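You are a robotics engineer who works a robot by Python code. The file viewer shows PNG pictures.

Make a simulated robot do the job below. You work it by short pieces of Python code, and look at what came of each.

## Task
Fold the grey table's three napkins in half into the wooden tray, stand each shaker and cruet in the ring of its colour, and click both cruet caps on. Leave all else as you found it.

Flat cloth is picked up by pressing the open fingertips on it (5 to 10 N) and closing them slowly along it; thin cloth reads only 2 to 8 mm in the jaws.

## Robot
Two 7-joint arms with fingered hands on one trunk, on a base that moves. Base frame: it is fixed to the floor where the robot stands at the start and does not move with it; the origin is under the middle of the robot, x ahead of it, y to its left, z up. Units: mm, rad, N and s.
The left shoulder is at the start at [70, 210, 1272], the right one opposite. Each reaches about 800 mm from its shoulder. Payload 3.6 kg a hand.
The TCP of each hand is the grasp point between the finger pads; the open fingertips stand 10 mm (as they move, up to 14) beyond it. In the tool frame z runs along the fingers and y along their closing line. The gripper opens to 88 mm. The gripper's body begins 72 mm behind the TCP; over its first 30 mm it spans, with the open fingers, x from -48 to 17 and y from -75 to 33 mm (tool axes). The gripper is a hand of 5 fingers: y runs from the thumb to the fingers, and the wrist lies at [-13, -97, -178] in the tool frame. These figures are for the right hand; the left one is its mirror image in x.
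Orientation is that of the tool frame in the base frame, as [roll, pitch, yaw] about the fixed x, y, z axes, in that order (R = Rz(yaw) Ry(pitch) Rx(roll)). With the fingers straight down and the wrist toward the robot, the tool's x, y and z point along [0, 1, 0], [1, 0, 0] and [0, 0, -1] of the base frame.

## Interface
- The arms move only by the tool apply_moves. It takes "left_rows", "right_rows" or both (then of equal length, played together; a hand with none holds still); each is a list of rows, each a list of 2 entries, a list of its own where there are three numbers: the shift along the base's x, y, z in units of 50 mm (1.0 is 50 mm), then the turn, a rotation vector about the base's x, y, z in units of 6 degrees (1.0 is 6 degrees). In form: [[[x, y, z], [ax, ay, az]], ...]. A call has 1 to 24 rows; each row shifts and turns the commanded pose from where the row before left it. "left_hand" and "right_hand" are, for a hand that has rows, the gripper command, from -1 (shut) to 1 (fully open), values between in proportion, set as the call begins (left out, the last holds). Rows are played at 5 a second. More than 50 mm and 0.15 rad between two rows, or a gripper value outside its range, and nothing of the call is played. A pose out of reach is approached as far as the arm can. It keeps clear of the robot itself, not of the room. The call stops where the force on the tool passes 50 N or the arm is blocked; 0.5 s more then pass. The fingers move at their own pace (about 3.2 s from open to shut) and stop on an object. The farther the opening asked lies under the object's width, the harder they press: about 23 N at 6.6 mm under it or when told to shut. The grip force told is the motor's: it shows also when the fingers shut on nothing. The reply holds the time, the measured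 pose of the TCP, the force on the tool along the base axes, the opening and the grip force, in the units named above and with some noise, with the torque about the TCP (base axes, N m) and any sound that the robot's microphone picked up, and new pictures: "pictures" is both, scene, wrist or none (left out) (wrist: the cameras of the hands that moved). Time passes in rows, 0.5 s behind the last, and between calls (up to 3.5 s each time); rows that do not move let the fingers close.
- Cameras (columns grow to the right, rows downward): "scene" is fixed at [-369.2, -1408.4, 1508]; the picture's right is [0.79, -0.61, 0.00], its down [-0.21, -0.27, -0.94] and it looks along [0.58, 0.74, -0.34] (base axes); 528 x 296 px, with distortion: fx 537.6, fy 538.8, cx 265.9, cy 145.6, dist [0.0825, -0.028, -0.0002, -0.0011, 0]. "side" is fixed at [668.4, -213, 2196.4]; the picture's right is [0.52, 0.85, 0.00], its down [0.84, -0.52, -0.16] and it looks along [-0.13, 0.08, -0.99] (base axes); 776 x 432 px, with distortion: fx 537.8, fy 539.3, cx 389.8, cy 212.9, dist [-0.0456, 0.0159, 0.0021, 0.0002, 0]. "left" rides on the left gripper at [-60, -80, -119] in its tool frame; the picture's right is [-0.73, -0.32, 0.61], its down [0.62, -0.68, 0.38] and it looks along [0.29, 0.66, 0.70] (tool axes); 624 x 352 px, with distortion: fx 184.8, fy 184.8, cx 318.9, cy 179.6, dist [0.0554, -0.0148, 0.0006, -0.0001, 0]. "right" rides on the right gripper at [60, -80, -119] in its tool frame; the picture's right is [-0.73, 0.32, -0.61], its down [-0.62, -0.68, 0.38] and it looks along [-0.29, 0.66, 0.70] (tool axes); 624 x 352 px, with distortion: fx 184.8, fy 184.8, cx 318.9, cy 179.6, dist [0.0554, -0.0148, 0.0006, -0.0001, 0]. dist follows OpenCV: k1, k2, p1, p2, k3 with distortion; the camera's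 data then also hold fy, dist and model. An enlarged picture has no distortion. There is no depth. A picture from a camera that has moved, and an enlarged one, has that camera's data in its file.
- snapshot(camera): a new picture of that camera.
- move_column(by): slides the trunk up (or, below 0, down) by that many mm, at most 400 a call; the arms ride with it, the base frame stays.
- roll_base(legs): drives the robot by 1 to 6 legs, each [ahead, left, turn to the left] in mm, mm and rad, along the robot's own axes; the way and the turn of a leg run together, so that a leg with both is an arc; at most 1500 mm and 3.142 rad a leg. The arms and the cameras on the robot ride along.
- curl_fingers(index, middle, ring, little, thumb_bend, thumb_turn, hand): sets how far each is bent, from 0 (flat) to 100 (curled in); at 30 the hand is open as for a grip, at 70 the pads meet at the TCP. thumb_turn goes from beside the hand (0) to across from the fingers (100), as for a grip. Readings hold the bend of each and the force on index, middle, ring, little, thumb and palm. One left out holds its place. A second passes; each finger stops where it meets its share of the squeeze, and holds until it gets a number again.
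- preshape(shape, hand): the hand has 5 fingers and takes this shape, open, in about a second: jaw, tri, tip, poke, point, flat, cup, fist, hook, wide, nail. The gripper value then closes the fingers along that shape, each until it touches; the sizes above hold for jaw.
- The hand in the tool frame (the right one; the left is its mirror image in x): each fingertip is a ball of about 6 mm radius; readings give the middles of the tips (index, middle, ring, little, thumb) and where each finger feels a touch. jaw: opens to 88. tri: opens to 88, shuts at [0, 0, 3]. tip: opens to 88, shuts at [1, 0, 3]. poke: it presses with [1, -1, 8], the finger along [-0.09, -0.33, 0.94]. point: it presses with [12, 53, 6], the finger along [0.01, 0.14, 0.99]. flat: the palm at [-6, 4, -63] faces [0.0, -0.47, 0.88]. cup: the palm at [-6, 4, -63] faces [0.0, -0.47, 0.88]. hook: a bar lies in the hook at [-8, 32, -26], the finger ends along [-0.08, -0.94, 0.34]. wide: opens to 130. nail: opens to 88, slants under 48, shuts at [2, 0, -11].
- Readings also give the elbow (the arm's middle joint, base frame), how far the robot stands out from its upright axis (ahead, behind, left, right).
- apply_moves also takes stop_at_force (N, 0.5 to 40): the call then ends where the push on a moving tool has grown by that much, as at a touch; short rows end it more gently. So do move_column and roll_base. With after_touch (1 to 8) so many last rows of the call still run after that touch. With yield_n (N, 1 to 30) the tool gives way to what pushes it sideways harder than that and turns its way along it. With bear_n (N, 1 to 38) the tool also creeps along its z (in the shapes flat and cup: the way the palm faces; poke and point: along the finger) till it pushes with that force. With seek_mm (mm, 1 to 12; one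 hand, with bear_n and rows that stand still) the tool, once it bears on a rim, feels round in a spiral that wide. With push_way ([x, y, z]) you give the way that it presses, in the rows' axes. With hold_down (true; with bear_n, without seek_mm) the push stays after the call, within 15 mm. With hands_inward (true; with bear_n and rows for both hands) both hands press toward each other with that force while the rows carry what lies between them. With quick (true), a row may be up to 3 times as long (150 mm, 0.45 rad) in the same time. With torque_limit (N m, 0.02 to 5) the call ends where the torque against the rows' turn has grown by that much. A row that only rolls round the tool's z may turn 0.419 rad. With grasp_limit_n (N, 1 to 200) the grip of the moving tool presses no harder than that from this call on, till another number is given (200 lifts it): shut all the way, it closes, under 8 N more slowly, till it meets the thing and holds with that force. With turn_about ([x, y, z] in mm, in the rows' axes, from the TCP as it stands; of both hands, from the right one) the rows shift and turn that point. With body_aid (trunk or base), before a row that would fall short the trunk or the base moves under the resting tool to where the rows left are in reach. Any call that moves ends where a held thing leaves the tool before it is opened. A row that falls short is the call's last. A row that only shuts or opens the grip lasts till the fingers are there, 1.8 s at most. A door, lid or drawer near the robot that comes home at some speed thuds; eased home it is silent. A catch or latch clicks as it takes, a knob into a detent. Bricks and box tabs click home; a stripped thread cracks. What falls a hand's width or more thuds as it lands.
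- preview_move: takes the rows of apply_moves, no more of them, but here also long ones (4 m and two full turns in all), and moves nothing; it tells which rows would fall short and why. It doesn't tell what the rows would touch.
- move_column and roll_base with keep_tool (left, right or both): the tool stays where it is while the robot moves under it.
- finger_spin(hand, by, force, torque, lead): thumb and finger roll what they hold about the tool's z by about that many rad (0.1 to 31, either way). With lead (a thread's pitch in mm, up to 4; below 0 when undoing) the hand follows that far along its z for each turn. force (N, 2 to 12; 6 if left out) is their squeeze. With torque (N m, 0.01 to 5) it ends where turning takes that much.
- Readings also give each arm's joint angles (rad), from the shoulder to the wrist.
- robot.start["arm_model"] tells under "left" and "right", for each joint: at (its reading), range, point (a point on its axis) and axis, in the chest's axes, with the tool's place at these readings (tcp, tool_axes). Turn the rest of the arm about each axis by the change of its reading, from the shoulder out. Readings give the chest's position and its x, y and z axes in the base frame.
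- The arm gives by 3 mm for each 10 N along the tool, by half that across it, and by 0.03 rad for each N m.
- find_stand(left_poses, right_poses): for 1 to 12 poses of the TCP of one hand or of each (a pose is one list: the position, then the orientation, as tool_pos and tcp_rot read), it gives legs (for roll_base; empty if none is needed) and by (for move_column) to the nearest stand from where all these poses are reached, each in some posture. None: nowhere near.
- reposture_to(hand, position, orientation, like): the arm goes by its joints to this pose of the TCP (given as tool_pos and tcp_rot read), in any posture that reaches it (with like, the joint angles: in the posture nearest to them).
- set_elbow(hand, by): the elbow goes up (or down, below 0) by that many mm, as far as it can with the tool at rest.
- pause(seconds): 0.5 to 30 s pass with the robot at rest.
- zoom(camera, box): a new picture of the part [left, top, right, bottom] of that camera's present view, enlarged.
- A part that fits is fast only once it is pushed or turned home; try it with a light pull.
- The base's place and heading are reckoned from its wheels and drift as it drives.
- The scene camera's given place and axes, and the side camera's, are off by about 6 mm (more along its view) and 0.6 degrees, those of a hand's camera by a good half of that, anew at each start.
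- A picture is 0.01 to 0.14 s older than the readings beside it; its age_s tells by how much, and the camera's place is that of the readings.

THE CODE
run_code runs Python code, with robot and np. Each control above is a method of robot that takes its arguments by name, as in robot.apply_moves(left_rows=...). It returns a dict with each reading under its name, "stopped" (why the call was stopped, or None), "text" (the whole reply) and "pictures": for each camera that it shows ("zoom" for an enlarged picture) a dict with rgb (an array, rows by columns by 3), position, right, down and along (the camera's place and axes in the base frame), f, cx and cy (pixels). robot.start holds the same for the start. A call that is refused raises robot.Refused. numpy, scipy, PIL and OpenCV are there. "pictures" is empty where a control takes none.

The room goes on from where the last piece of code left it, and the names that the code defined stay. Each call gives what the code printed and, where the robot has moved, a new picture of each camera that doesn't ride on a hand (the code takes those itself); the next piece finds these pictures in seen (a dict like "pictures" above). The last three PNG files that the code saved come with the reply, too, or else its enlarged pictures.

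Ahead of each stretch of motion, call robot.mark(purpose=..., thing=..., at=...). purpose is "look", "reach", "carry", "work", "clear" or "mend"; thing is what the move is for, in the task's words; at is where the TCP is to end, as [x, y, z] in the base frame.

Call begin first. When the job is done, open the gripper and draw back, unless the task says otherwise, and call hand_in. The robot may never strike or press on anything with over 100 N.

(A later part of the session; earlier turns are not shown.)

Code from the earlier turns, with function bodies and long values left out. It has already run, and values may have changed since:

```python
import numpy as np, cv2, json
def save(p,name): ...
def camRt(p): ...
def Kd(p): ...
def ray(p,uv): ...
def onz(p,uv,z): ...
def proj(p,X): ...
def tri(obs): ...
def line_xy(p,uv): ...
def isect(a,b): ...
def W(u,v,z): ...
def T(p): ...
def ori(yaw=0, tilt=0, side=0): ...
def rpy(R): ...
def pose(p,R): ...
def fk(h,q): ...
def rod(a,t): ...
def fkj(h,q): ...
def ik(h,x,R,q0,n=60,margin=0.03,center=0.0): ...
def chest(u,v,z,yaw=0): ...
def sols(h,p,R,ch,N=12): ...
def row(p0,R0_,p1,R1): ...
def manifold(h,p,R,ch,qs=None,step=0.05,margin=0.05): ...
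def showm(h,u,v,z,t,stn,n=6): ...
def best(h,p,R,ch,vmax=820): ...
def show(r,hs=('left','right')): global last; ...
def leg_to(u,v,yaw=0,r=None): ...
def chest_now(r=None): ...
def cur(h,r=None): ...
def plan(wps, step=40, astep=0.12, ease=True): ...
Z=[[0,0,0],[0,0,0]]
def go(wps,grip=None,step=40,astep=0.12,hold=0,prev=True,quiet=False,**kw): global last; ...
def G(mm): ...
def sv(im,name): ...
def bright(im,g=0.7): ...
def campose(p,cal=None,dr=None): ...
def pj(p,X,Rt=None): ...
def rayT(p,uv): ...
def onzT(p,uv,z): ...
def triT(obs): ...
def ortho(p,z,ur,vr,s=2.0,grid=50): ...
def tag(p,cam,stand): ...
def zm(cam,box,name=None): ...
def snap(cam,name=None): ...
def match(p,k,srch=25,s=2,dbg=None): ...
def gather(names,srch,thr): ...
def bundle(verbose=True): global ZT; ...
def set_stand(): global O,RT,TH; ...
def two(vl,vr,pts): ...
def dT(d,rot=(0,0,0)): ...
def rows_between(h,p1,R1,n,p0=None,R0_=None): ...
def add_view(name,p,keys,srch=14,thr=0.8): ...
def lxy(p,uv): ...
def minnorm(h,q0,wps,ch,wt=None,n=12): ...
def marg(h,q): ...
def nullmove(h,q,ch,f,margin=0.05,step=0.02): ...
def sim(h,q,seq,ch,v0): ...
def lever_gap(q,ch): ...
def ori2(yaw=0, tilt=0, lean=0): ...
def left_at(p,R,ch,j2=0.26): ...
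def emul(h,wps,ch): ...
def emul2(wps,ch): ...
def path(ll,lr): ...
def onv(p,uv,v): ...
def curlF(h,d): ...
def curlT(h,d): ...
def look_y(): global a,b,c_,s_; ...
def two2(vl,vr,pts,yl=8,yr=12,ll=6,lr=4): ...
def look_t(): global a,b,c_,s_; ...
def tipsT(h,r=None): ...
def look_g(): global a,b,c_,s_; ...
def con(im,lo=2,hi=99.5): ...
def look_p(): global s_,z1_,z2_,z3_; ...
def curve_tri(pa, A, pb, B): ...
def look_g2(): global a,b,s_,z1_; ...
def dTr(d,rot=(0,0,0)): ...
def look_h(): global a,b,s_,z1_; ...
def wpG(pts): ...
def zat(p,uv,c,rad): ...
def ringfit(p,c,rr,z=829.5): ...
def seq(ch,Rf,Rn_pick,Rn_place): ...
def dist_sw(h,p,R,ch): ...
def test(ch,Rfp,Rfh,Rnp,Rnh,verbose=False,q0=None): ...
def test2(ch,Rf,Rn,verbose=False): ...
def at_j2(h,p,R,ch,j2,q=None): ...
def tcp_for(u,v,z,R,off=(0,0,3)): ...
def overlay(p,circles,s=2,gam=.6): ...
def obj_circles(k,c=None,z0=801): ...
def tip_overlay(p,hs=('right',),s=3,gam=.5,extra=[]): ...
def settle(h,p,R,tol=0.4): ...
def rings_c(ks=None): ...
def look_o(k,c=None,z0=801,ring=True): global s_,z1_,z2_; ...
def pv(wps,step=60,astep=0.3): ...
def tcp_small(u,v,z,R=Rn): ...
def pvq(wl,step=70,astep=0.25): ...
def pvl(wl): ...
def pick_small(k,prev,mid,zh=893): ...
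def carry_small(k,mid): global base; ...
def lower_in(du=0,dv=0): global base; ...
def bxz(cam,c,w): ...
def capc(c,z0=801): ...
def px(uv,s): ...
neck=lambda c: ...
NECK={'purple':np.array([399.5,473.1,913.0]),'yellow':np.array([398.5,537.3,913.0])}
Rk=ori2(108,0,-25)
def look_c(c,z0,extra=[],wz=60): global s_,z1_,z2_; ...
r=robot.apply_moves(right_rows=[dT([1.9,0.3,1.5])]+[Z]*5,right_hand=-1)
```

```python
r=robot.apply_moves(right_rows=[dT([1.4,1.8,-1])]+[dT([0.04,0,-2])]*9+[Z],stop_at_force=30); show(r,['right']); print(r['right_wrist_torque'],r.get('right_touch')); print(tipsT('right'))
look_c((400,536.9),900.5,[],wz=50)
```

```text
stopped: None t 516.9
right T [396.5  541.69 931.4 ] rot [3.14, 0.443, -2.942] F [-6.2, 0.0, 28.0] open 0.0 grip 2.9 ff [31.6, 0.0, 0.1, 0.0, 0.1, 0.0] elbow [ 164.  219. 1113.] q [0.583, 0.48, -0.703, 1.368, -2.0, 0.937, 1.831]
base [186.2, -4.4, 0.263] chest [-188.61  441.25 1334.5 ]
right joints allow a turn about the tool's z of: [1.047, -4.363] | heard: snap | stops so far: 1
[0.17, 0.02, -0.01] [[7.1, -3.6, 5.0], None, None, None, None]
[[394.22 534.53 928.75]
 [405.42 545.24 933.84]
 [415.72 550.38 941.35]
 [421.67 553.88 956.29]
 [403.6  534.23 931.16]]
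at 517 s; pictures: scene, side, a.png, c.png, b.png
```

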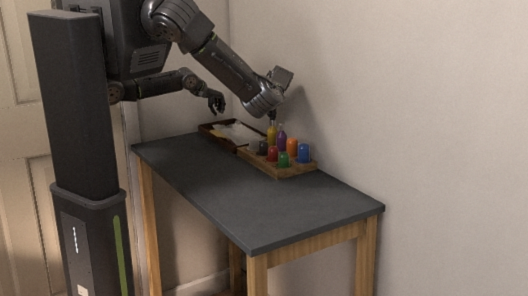

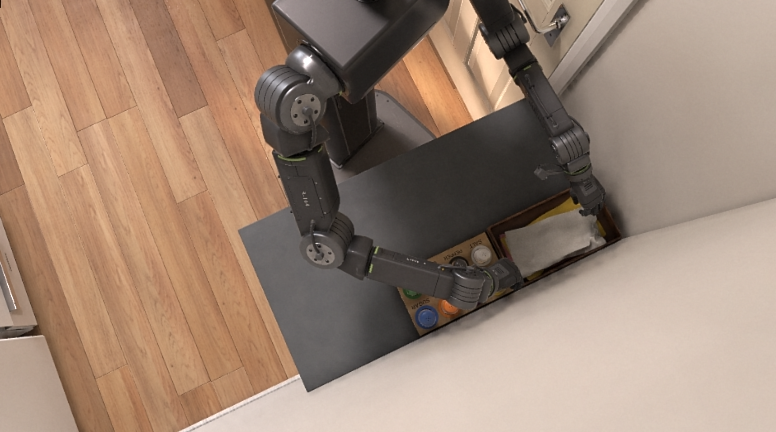

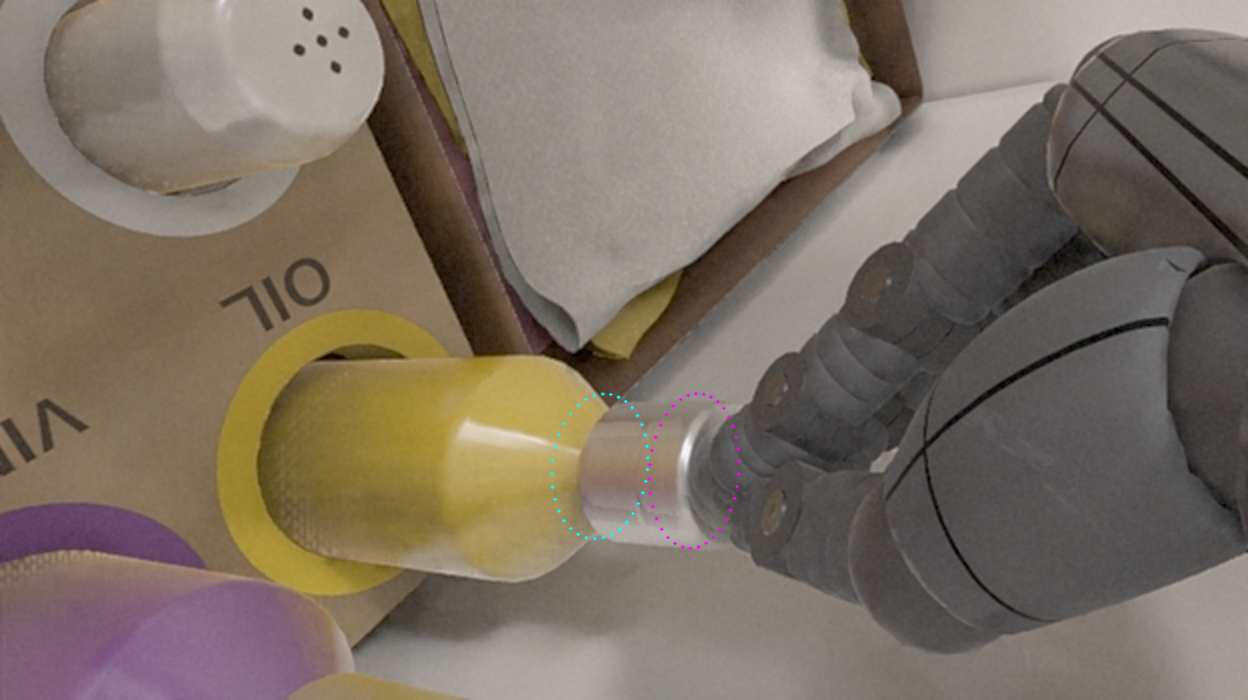

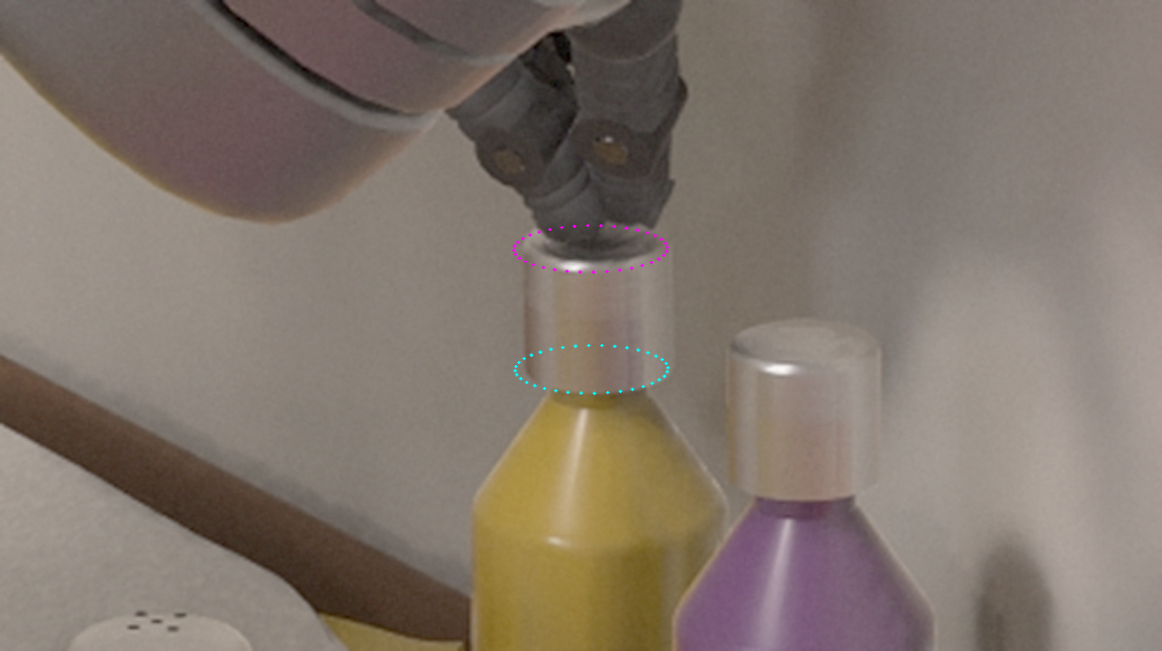

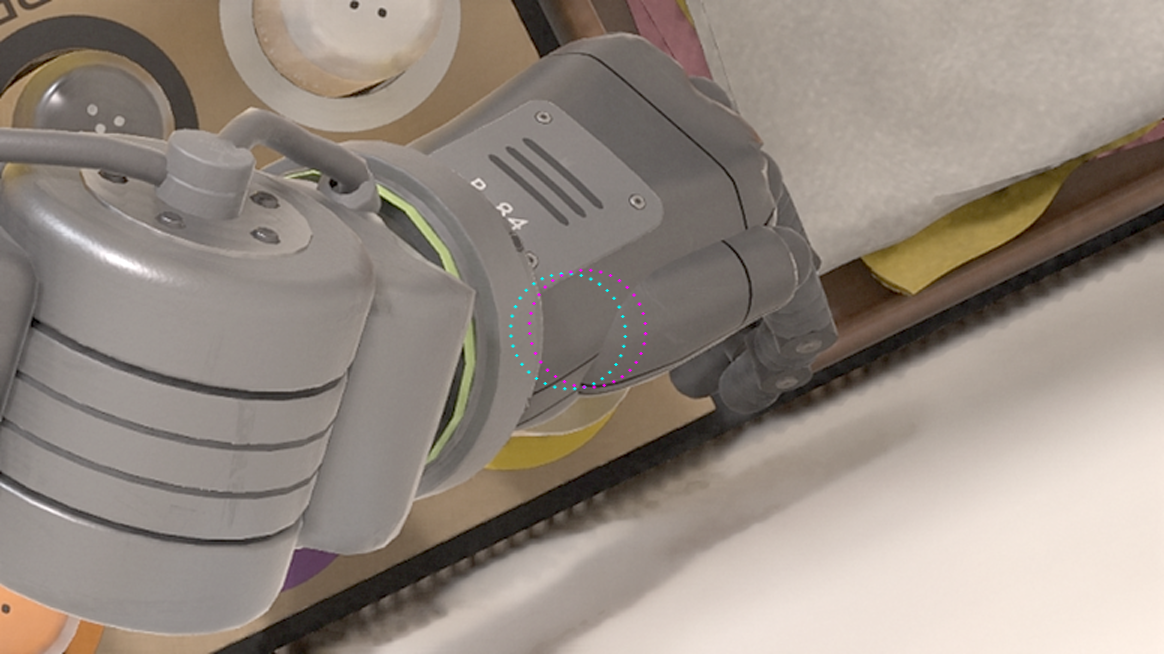

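```python
robot.mark(purpose='work',thing='cruet cap',at=list(map(float,W(399,535,915.5))))
r=robot.apply_moves(right_rows=[dT([0,0,5])]*4+[dT([-1,-1.5,2])]); show(r,['right'])
r=robot.apply_moves(right_rows=[Z]*5,right_hand=G(35)); show(r,['right'])
look_c((400,536.9),900.5,[],wz=50)
```

```text
stopped: None t 518.6
right T [400.02 536.57 939.2 ] rot [-3.138, 0.436, -2.939] F [-0.8, -1.5, -0.8] open 0.0 grip 2.9 ff [0.0, 0.1, 0.0, 0.0, 0.1, 0.1] elbow [ 165.  212. 1115.] q [0.585, 0.504, -0.698, 1.415, -2.007, 0.963, 1.862]
base [186.3, -4.5, 0.263] chest [-182.03  441.81 1334.3 ]
right joints allow a turn about the tool's z of: [0.873, -4.363] | stops so far: 1
stopped: None t 520.5
right T [399.81 536.64 939.5 ] rot [-3.138, 0.436, -2.939] F [-1.0, -1.5, -1.1] open 35.6 grip 0.1 ff [0.1, 0.1, 0.0, 0.0, 0.1, 0.1] elbow [ 165.  211. 1115.] q [0.585, 0.506, -0.698, 1.417, -2.007, 0.963, 1.864]
base [186.2, -4.5, 0.263] chest [-182.03  441.81 1334.3 ]
right joints allow a turn about the tool's z of: [0.873, -4.363] | stops so far: 1
at 521 s; pictures: scene, side, a.png, c.png, b.png
```

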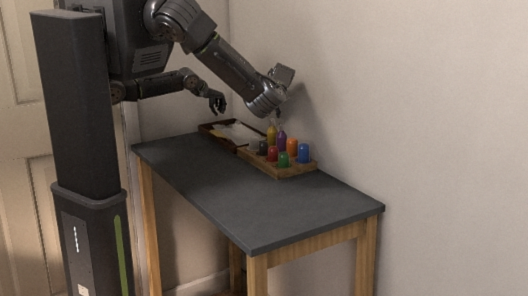

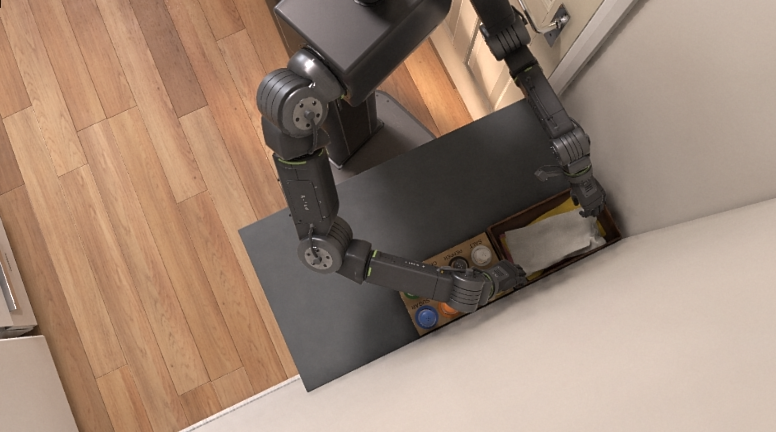

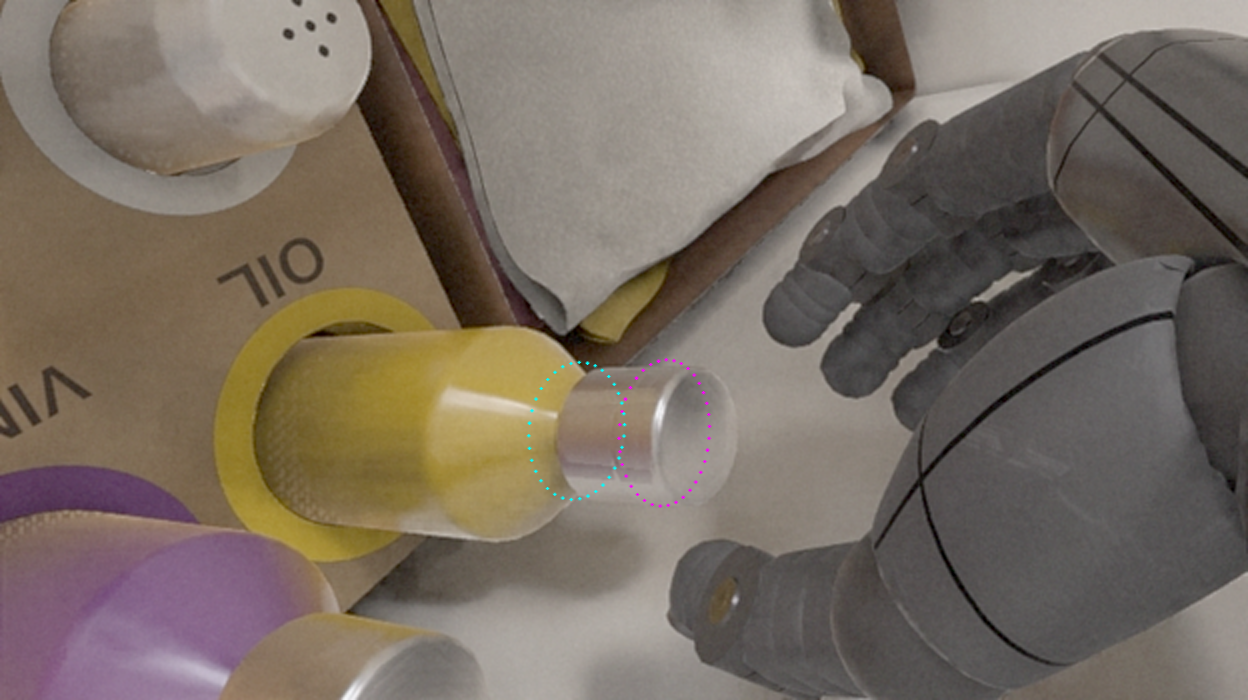

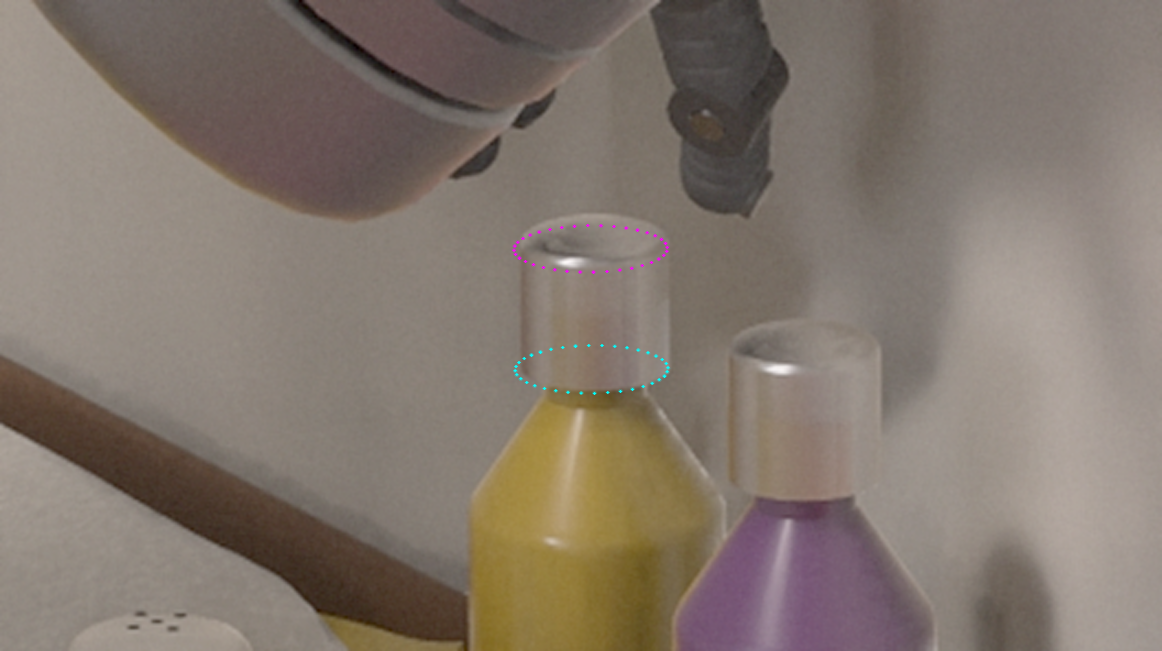

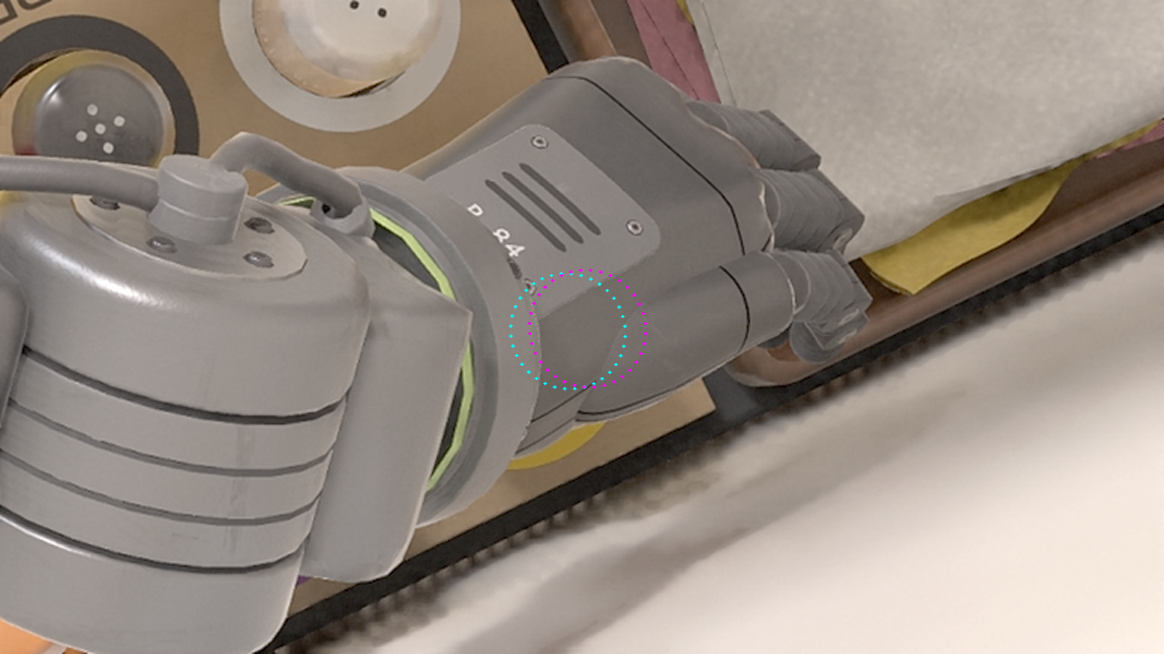

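```python
r=go({'right':[(W(398.3,535.6,916),Rk)]},step=6,stop_at_force=4)
if not r['stopped']:
    r=robot.apply_moves(right_rows=[Z]*3,right_hand=G(11)); show(r,['right'])
    box_=bxz('scene',(399.5,537,890),70); za=zm('scene',box_)
    r=robot.apply_moves(right_rows=[dT([0,0,2.2])]*2+[Z,Z]); show(r,['right'])
    zb=zm('scene',box_)
    sv(np.hstack([cv2.resize(bright(z['rgb'][:,130:400],.6),None,fx=2.2,fy=2.2,interpolation=cv2.INTER_CUBIC) for z in (za,zb)]),'a.png')
```

```text
stopped: None t 522.3
right T [397.59 535.78 915.9 ] rot [3.134, 0.435, -2.949] F [-0.9, -1.7, -0.4] open 35.6 grip 0.1 ff [0.1, 0.0, 0.1, 0.0, 0.0, 0.0] elbow [ 160.  216. 1109.] q [0.559, 0.485, -0.698, 1.36, -1.991, 0.915, 1.808]
base [186.2, -4.5, 0.263] chest [-182.12  441.7  1334.3 ]
right joints allow a turn about the tool's z of: [1.047, -4.363] | stops so far: 1
stopped: None t 524.7
right T [397.71 535.69 916.  ] rot [3.136, 0.435, -2.949] F [-1.1, -1.5, -0.5] open 15.6 grip 11.0 ff [4.8, 5.1, 0.1, 0.0, 9.9, 0.0] elbow [ 160.  216. 1109.] q [0.559, 0.485, -0.7, 1.36, -1.991, 0.915, 1.81]
base [186.2, -4.5, 0.263] chest [-182.02  441.71 1334.3 ]
right joints allow a turn about the tool's z of: [1.047, -4.363] | stops so far: 1
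stopped: None t 525.6
right T [397.42 535.56 920.2 ] rot [3.134, 0.435, -2.949] F [-1.1, -1.5, -2.4] open 16.3 grip 12.6 ff [5.2, 5.3, 0.0, 0.0, 9.9, 0.0] elbow [ 160.  214. 1110.] q [0.56, 0.492, -0.698, 1.374, -1.995, 0.923, 1.822]
base [186.2, -4.5, 0.263] chest [-181.93  441.82 1334.3 ]
right joints allow a turn about the tool's z of: [1.047, -4.363] | stops so far: 1
at 526 s; pictures: scene, side, a.png
```

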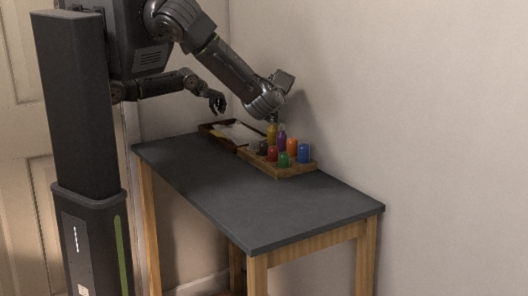

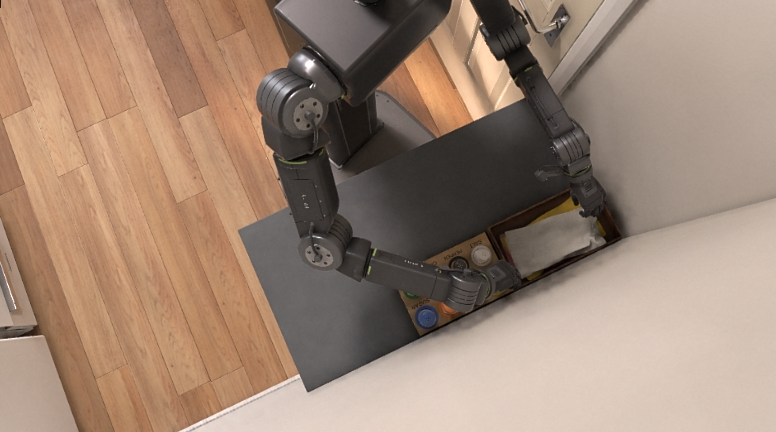

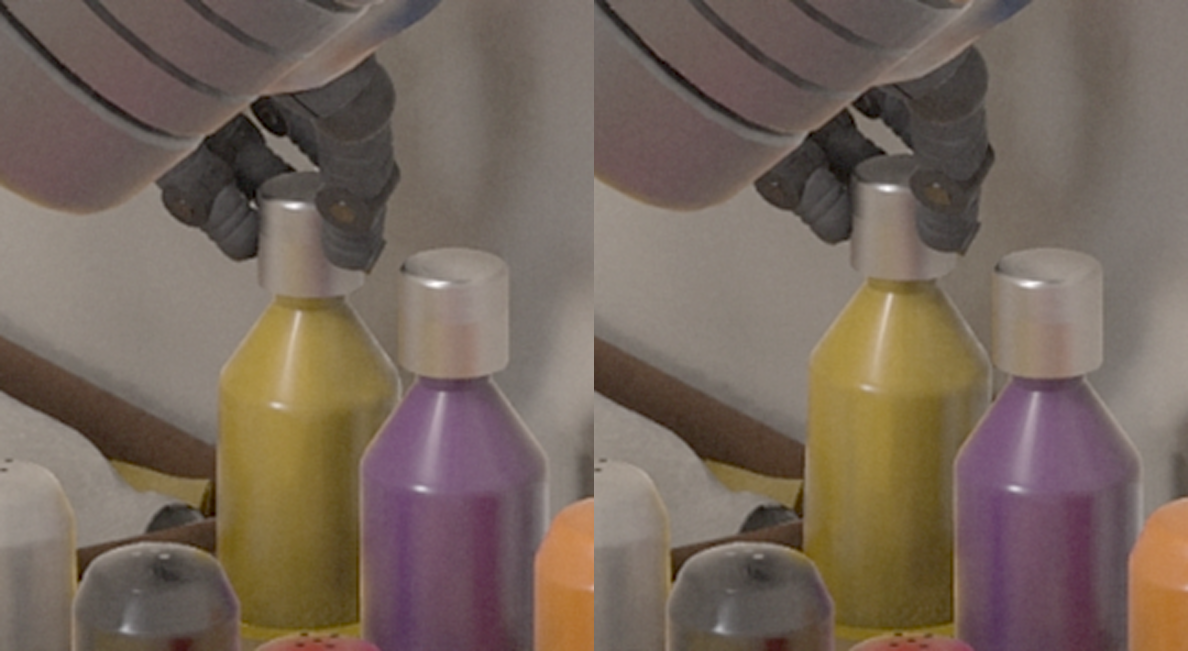

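```python
p,R=cur('right'); t=T(p)
robot.mark(purpose='clear',thing='cruet cap',at=list(map(float,W(t[0],t[1],945))))
r=robot.apply_moves(right_rows=[dT([0,0,-2.3])]*2); show(r,['right'])
r=robot.apply_moves(right_rows=[Z]*2,right_hand=G(36)); show(r,['right','left'])
ch=chest_now(); qL=np.array(r['left_joint angles']); pl,Rl=cur('left')
print('now',lever_gap(qL,ch))
for tg in [(300,760,980),(260,720,980),(230,700,960),(280,700,1000),(317,780,990)]:
    o=minnorm('left',qL,[(W(*(np.array(T(pl))*0.5+np.array(tg)*0.5)),Rl),(W(*tg),Rl)],ch)
    print(tg,[(np.round(lever_gap(q,ch),0),e.round()) for q,e,_ in o], o[-1][0].round(2))
```

```text
stopped: None t 526.3
right T [397.96 536.12 916.3 ] rot [3.134, 0.435, -2.949] F [-1.4, -1.3, -1.6] open 16.3 grip 13.0 ff [5.1, 5.7, 0.0, 0.1, 10.0, 0.0] elbow [ 160.  216. 1109.] q [0.559, 0.485, -0.7, 1.36, -1.991, 0.916, 1.81]
base [186.2, -4.5, 0.263] chest [-181.84  441.93 1334.3 ]
right joints allow a turn about the tool's z of: [1.047, -4.363] | stops so far: 1
stopped: None t 527.9
right T [397.58 535.88 916.3 ] rot [3.134, 0.435, -2.949] F [-1.0, -1.4, -0.8] open 35.0 grip 0.0 ff [0.0, 0.1, 0.1, 0.1, 0.0, 0.0] elbow [ 160.  216. 1109.] q [0.559, 0.487, -0.7, 1.36, -1.991, 0.915, 1.81]
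left T [317.48 799.69 895.  ] rot [2.939, -0.074, 1.605] F [-0.2, -1.5, -0.7] open 15.4 grip 0.1 ff [0.1, 0.0, 0.1, 0.0, 0.0, 0.0] elbow [-107.  767. 1060.] q [0.335, 0.251, -0.426, 1.422, 0.143, -0.803, 0.188]
base [186.2, -4.5, 0.263] chest [-182.13  441.8  1334.3 ]
right joints allow a turn about the tool's z of: [1.047, -4.363] | stops so far: 1
now 91.55729347096481
(300, 760, 980) [(np.float64(96.0), array([-111.,  766., 1057.])), (np.float64(100.0), array([-110.,  764., 1056.]))] [ 0.31  0.24 -0.43  1.76  0.09 -1.13  0.24]
(260, 720, 980) [(np.float64(104.0), array([-130.,  757., 1048.])), (np.float64(117.0), array([-144.,  742., 1041.]))] [ 0.18  0.22 -0.46  1.94 -0.02 -1.2   0.29]
(230, 700, 960) [(np.float64(110.0), array([-145.,  750., 1043.])), (np.float64(131.0), array([-177.,  728., 1033.]))] [ 0.06  0.21 -0.48  2.01 -0.1  -1.16  0.31]
(280, 700, 1000) [(np.float64(110.0), array([-118.,  751., 1050.])), (np.float64(130.0), array([-116.,  730., 1045.]))] [ 0.25  0.15 -0.49  1.92 -0.05 -1.27  0.29]
(317, 780, 990) [(np.float64(93.0), array([-103.,  772., 1062.])), (np.float64(94.0), array([ -94.,  775., 1066.]))] [ 0.39  0.25 -0.42  1.69  0.15 -1.12  0.21]
at 528 s; pictures: scene, side
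```

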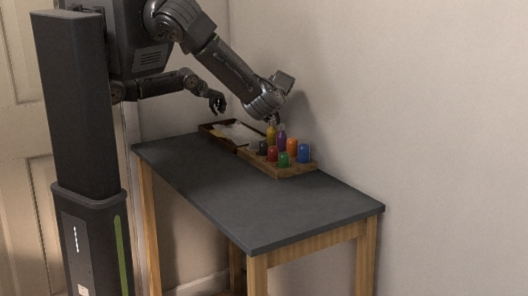

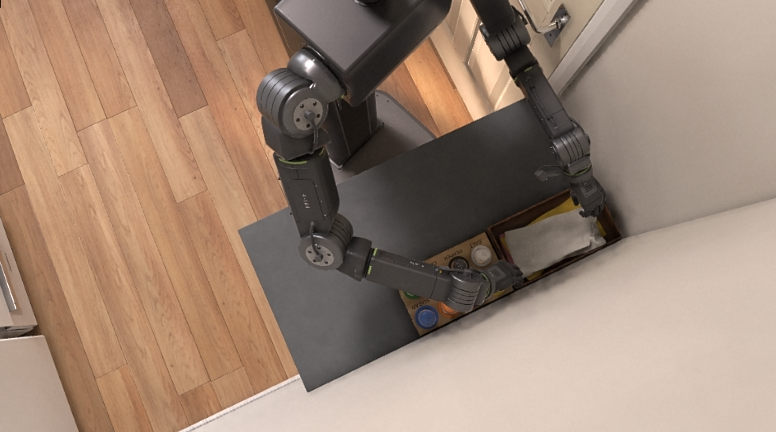

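```python
p,R=cur('right'); t=T(p); pl,Rl=cur('left')
robot.mark(purpose='clear',thing='both hands',at=list(map(float,W(240,330,990))))
r=go({'right':[(W(t[0],t[1],940),R),(W(380,525,965),R)],'left':[(W(305,785,908),Rl),(W(285,762,922),Rl)]},step=18,grip={'right':None,'left':0.3})
g=lever_gap(np.array(r['left_joint angles']),chest_now()); print('gap',g)
if g>88 and not r['stopped']:
    r=go({'right':[(W(240,330,990),ori2(95,0,-20))],'left':[(W(205,690,950),Rl)]},step=28,grip=1.0,hold=2)
    print('gap',lever_gap(np.array(r['left_joint angles']),chest_now()))
```

```text
stopped: None t 530.2
right T [380.06 524.68 964.8 ] rot [3.134, 0.435, -2.949] F [-0.7, -1.5, -1.4] open 35.0 grip 0.0 ff [0.0, 0.0, 0.0, 0.1, 0.0, 0.0] elbow [ 160.  187. 1118.] q [0.541, 0.579, -0.674, 1.587, -2.023, 1.002, 1.97]
left T [284.73 762.76 921.6 ] rot [2.939, -0.074, 1.605] F [0.1, -1.4, -1.0] open 58.3 grip 0.0 ff [0.0, 0.1, 0.0, 0.0, 0.1, 0.0] elbow [-139.  755. 1047.] q [0.215, 0.251, -0.426, 1.682, 0.058, -0.955, 0.246]
base [186.2, -4.5, 0.263] chest [-182.31  441.58 1334.3 ]
left joints allow a turn about the tool's z of: [3.316, -0.698] | right joints allow a turn about the tool's z of: [0.873, -4.363] | stops so far: 1
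gap 102.38358300313774
stopped: None t 532.8
right T [240.04 329.71 990.4 ] rot [-3.14, 0.349, 3.116] F [-0.6, -0.7, -1.3] open 84.7 grip 0.0 ff [0.0, 0.0, 0.0, 0.1, 0.1, 0.0] elbow [  73.   -9. 1278.] q [-0.454, 1.424, -0.164, 2.297, -2.039, 0.499, 2.492]
left T [205.54 689.63 950.6 ] rot [2.939, -0.074, 1.605] F [0.2, -1.5, -1.0] open 82.3 grip 0.1 ff [0.1, 0.0, 0.0, 0.0, 0.1, 0.1] elbow [-205.  720. 1032.] q [-0.037, 0.227, -0.482, 2.07, -0.136, -1.134, 0.321]
base [186.2, -4.5, 0.263] chest [-183.25  440.16 1334.5 ]
left joints allow a turn about the tool's z of: [4.538, -0.524] | right joints allow a turn about the tool's z of: [1.047, -2.793] | stops so far: 1
gap 138.94997258018313
at 533 s; pictures: scene, side
```

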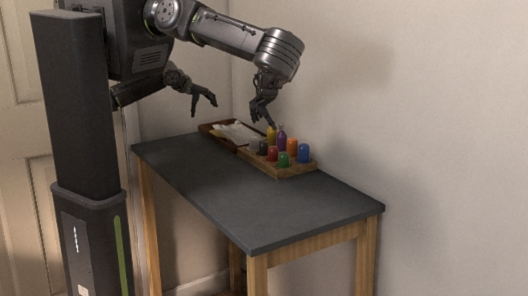

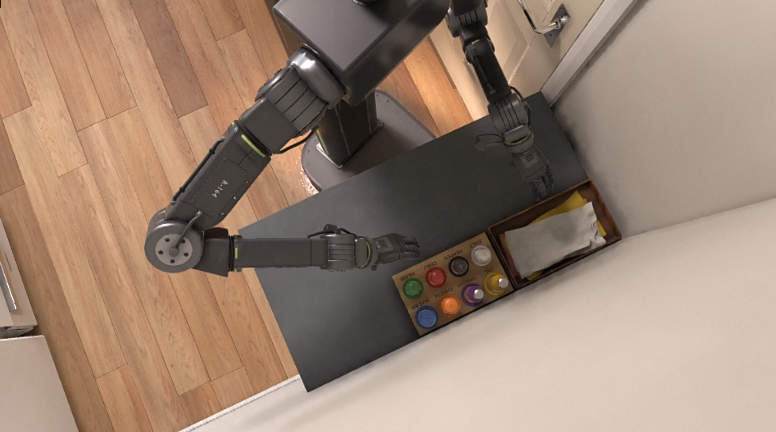

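```python
za=zm('scene',bxz('scene',(350,540,850),150)); zb=zm('side',bxz('side',(350,600,830),260)); zc=zm('side',bxz('side',(345,735,815),170))
sv(cv2.resize(bright(za['rgb'],.65),None,fx=2.4,fy=2.4,interpolation=cv2.INTER_CUBIC),'a.png')
sv(cv2.resize(bright(zb['rgb'],.65),None,fx=1.7,fy=1.7,interpolation=cv2.INTER_CUBIC),'b.png')
sv(cv2.resize(bright(zc['rgb'],.65),None,fx=1.7,fy=1.7,interpolation=cv2.INTER_CUBIC),'c.png')
```

```text
at 533 s; pictures: a.png, b.png, c.png
```

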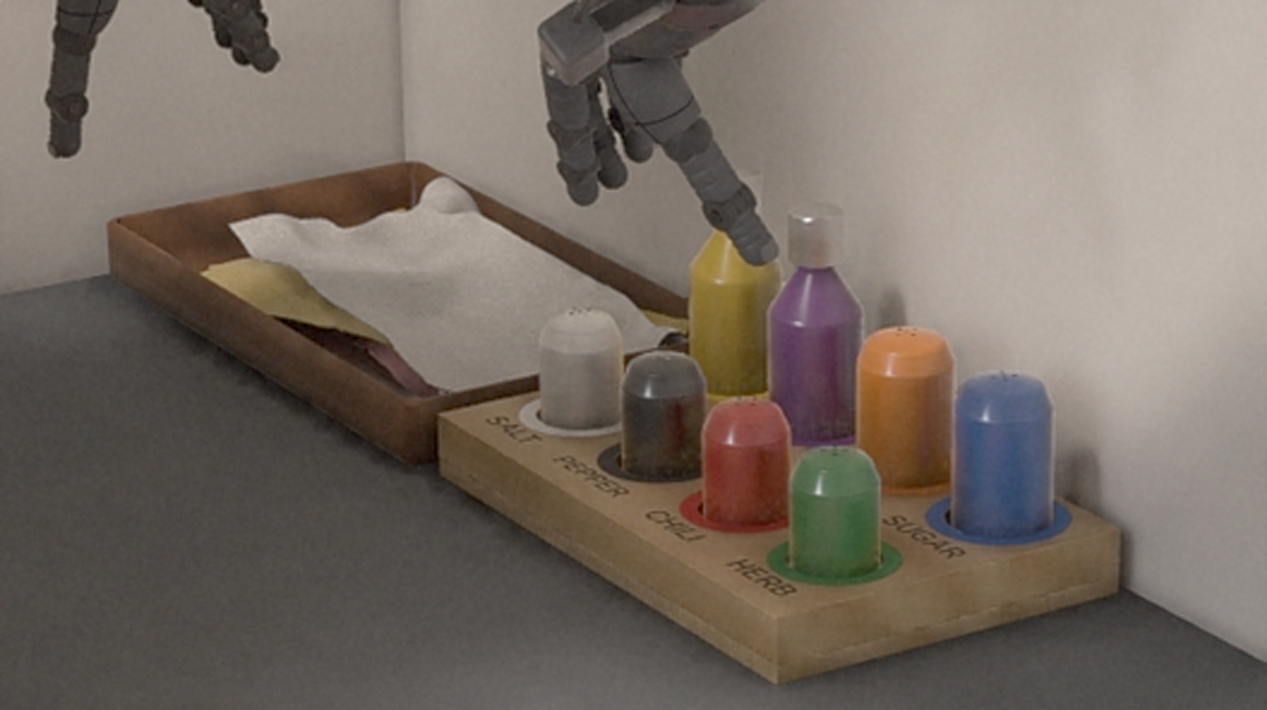

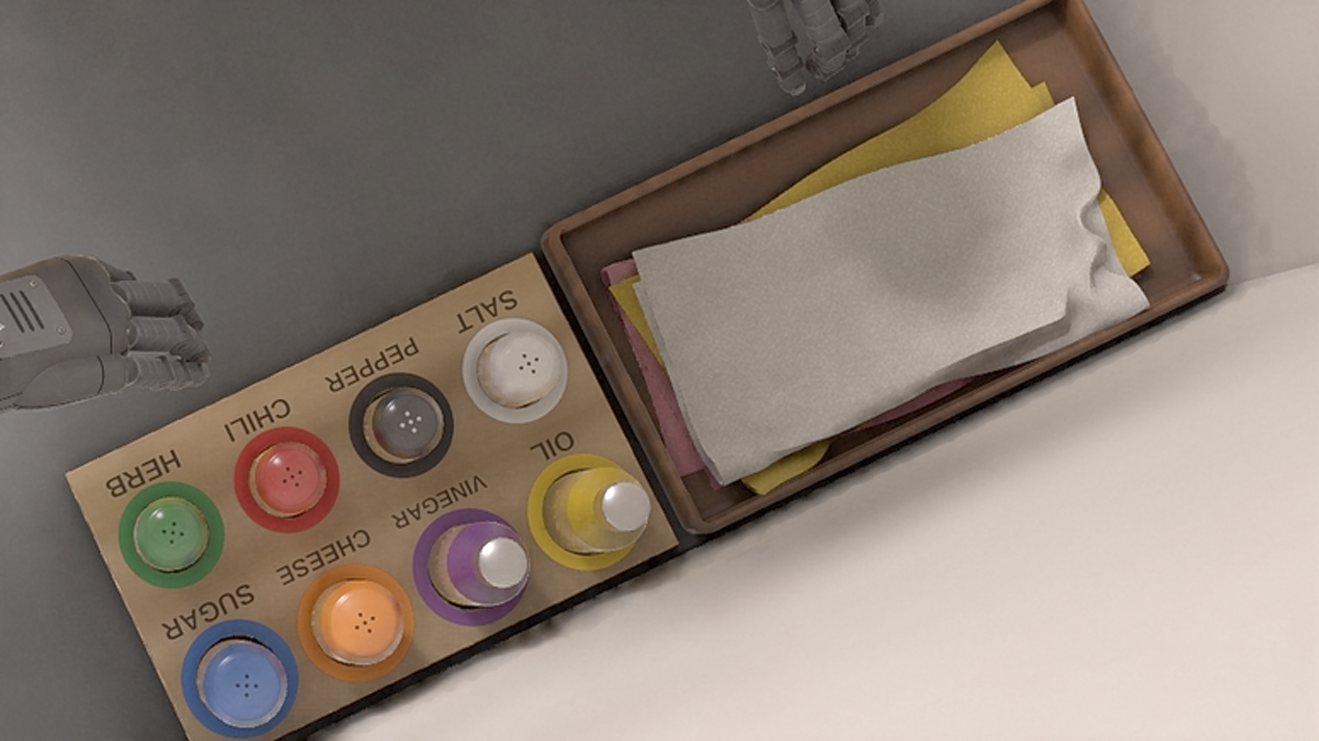

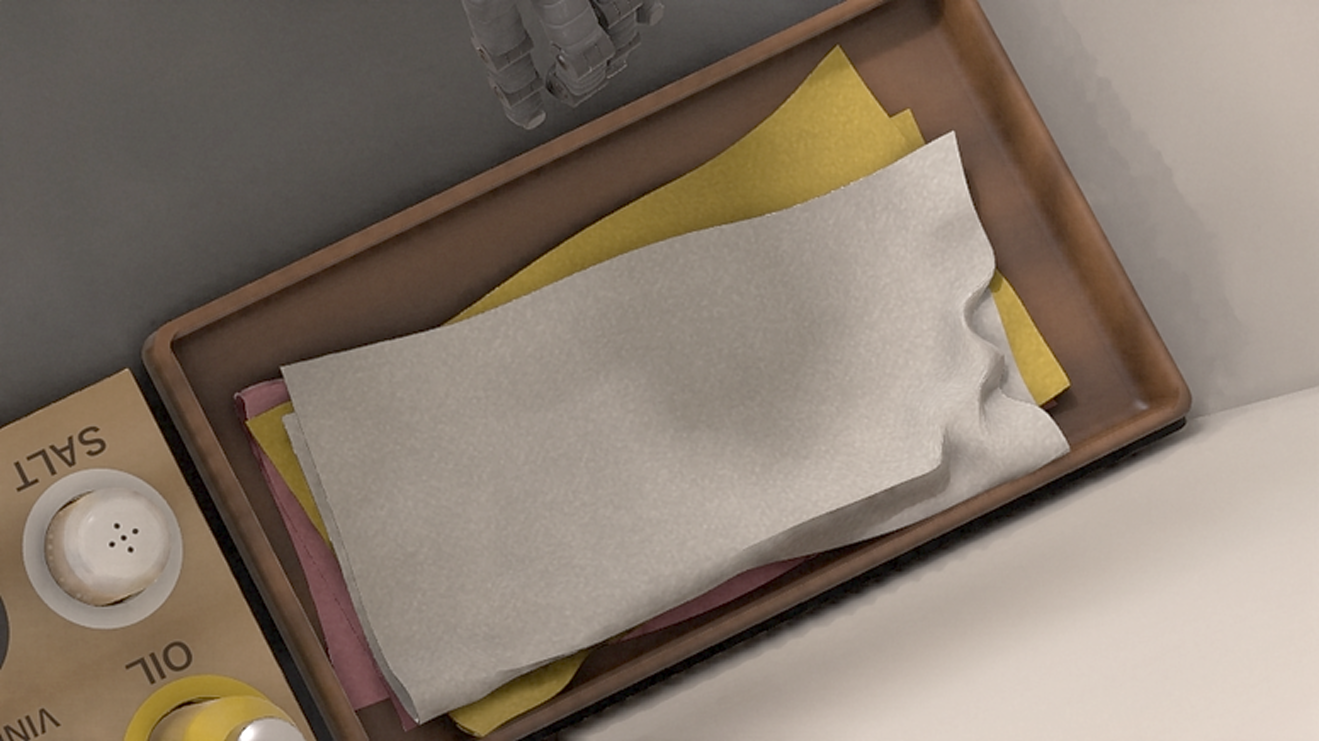

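Request:
hand_in()

```text
Handed in.
```

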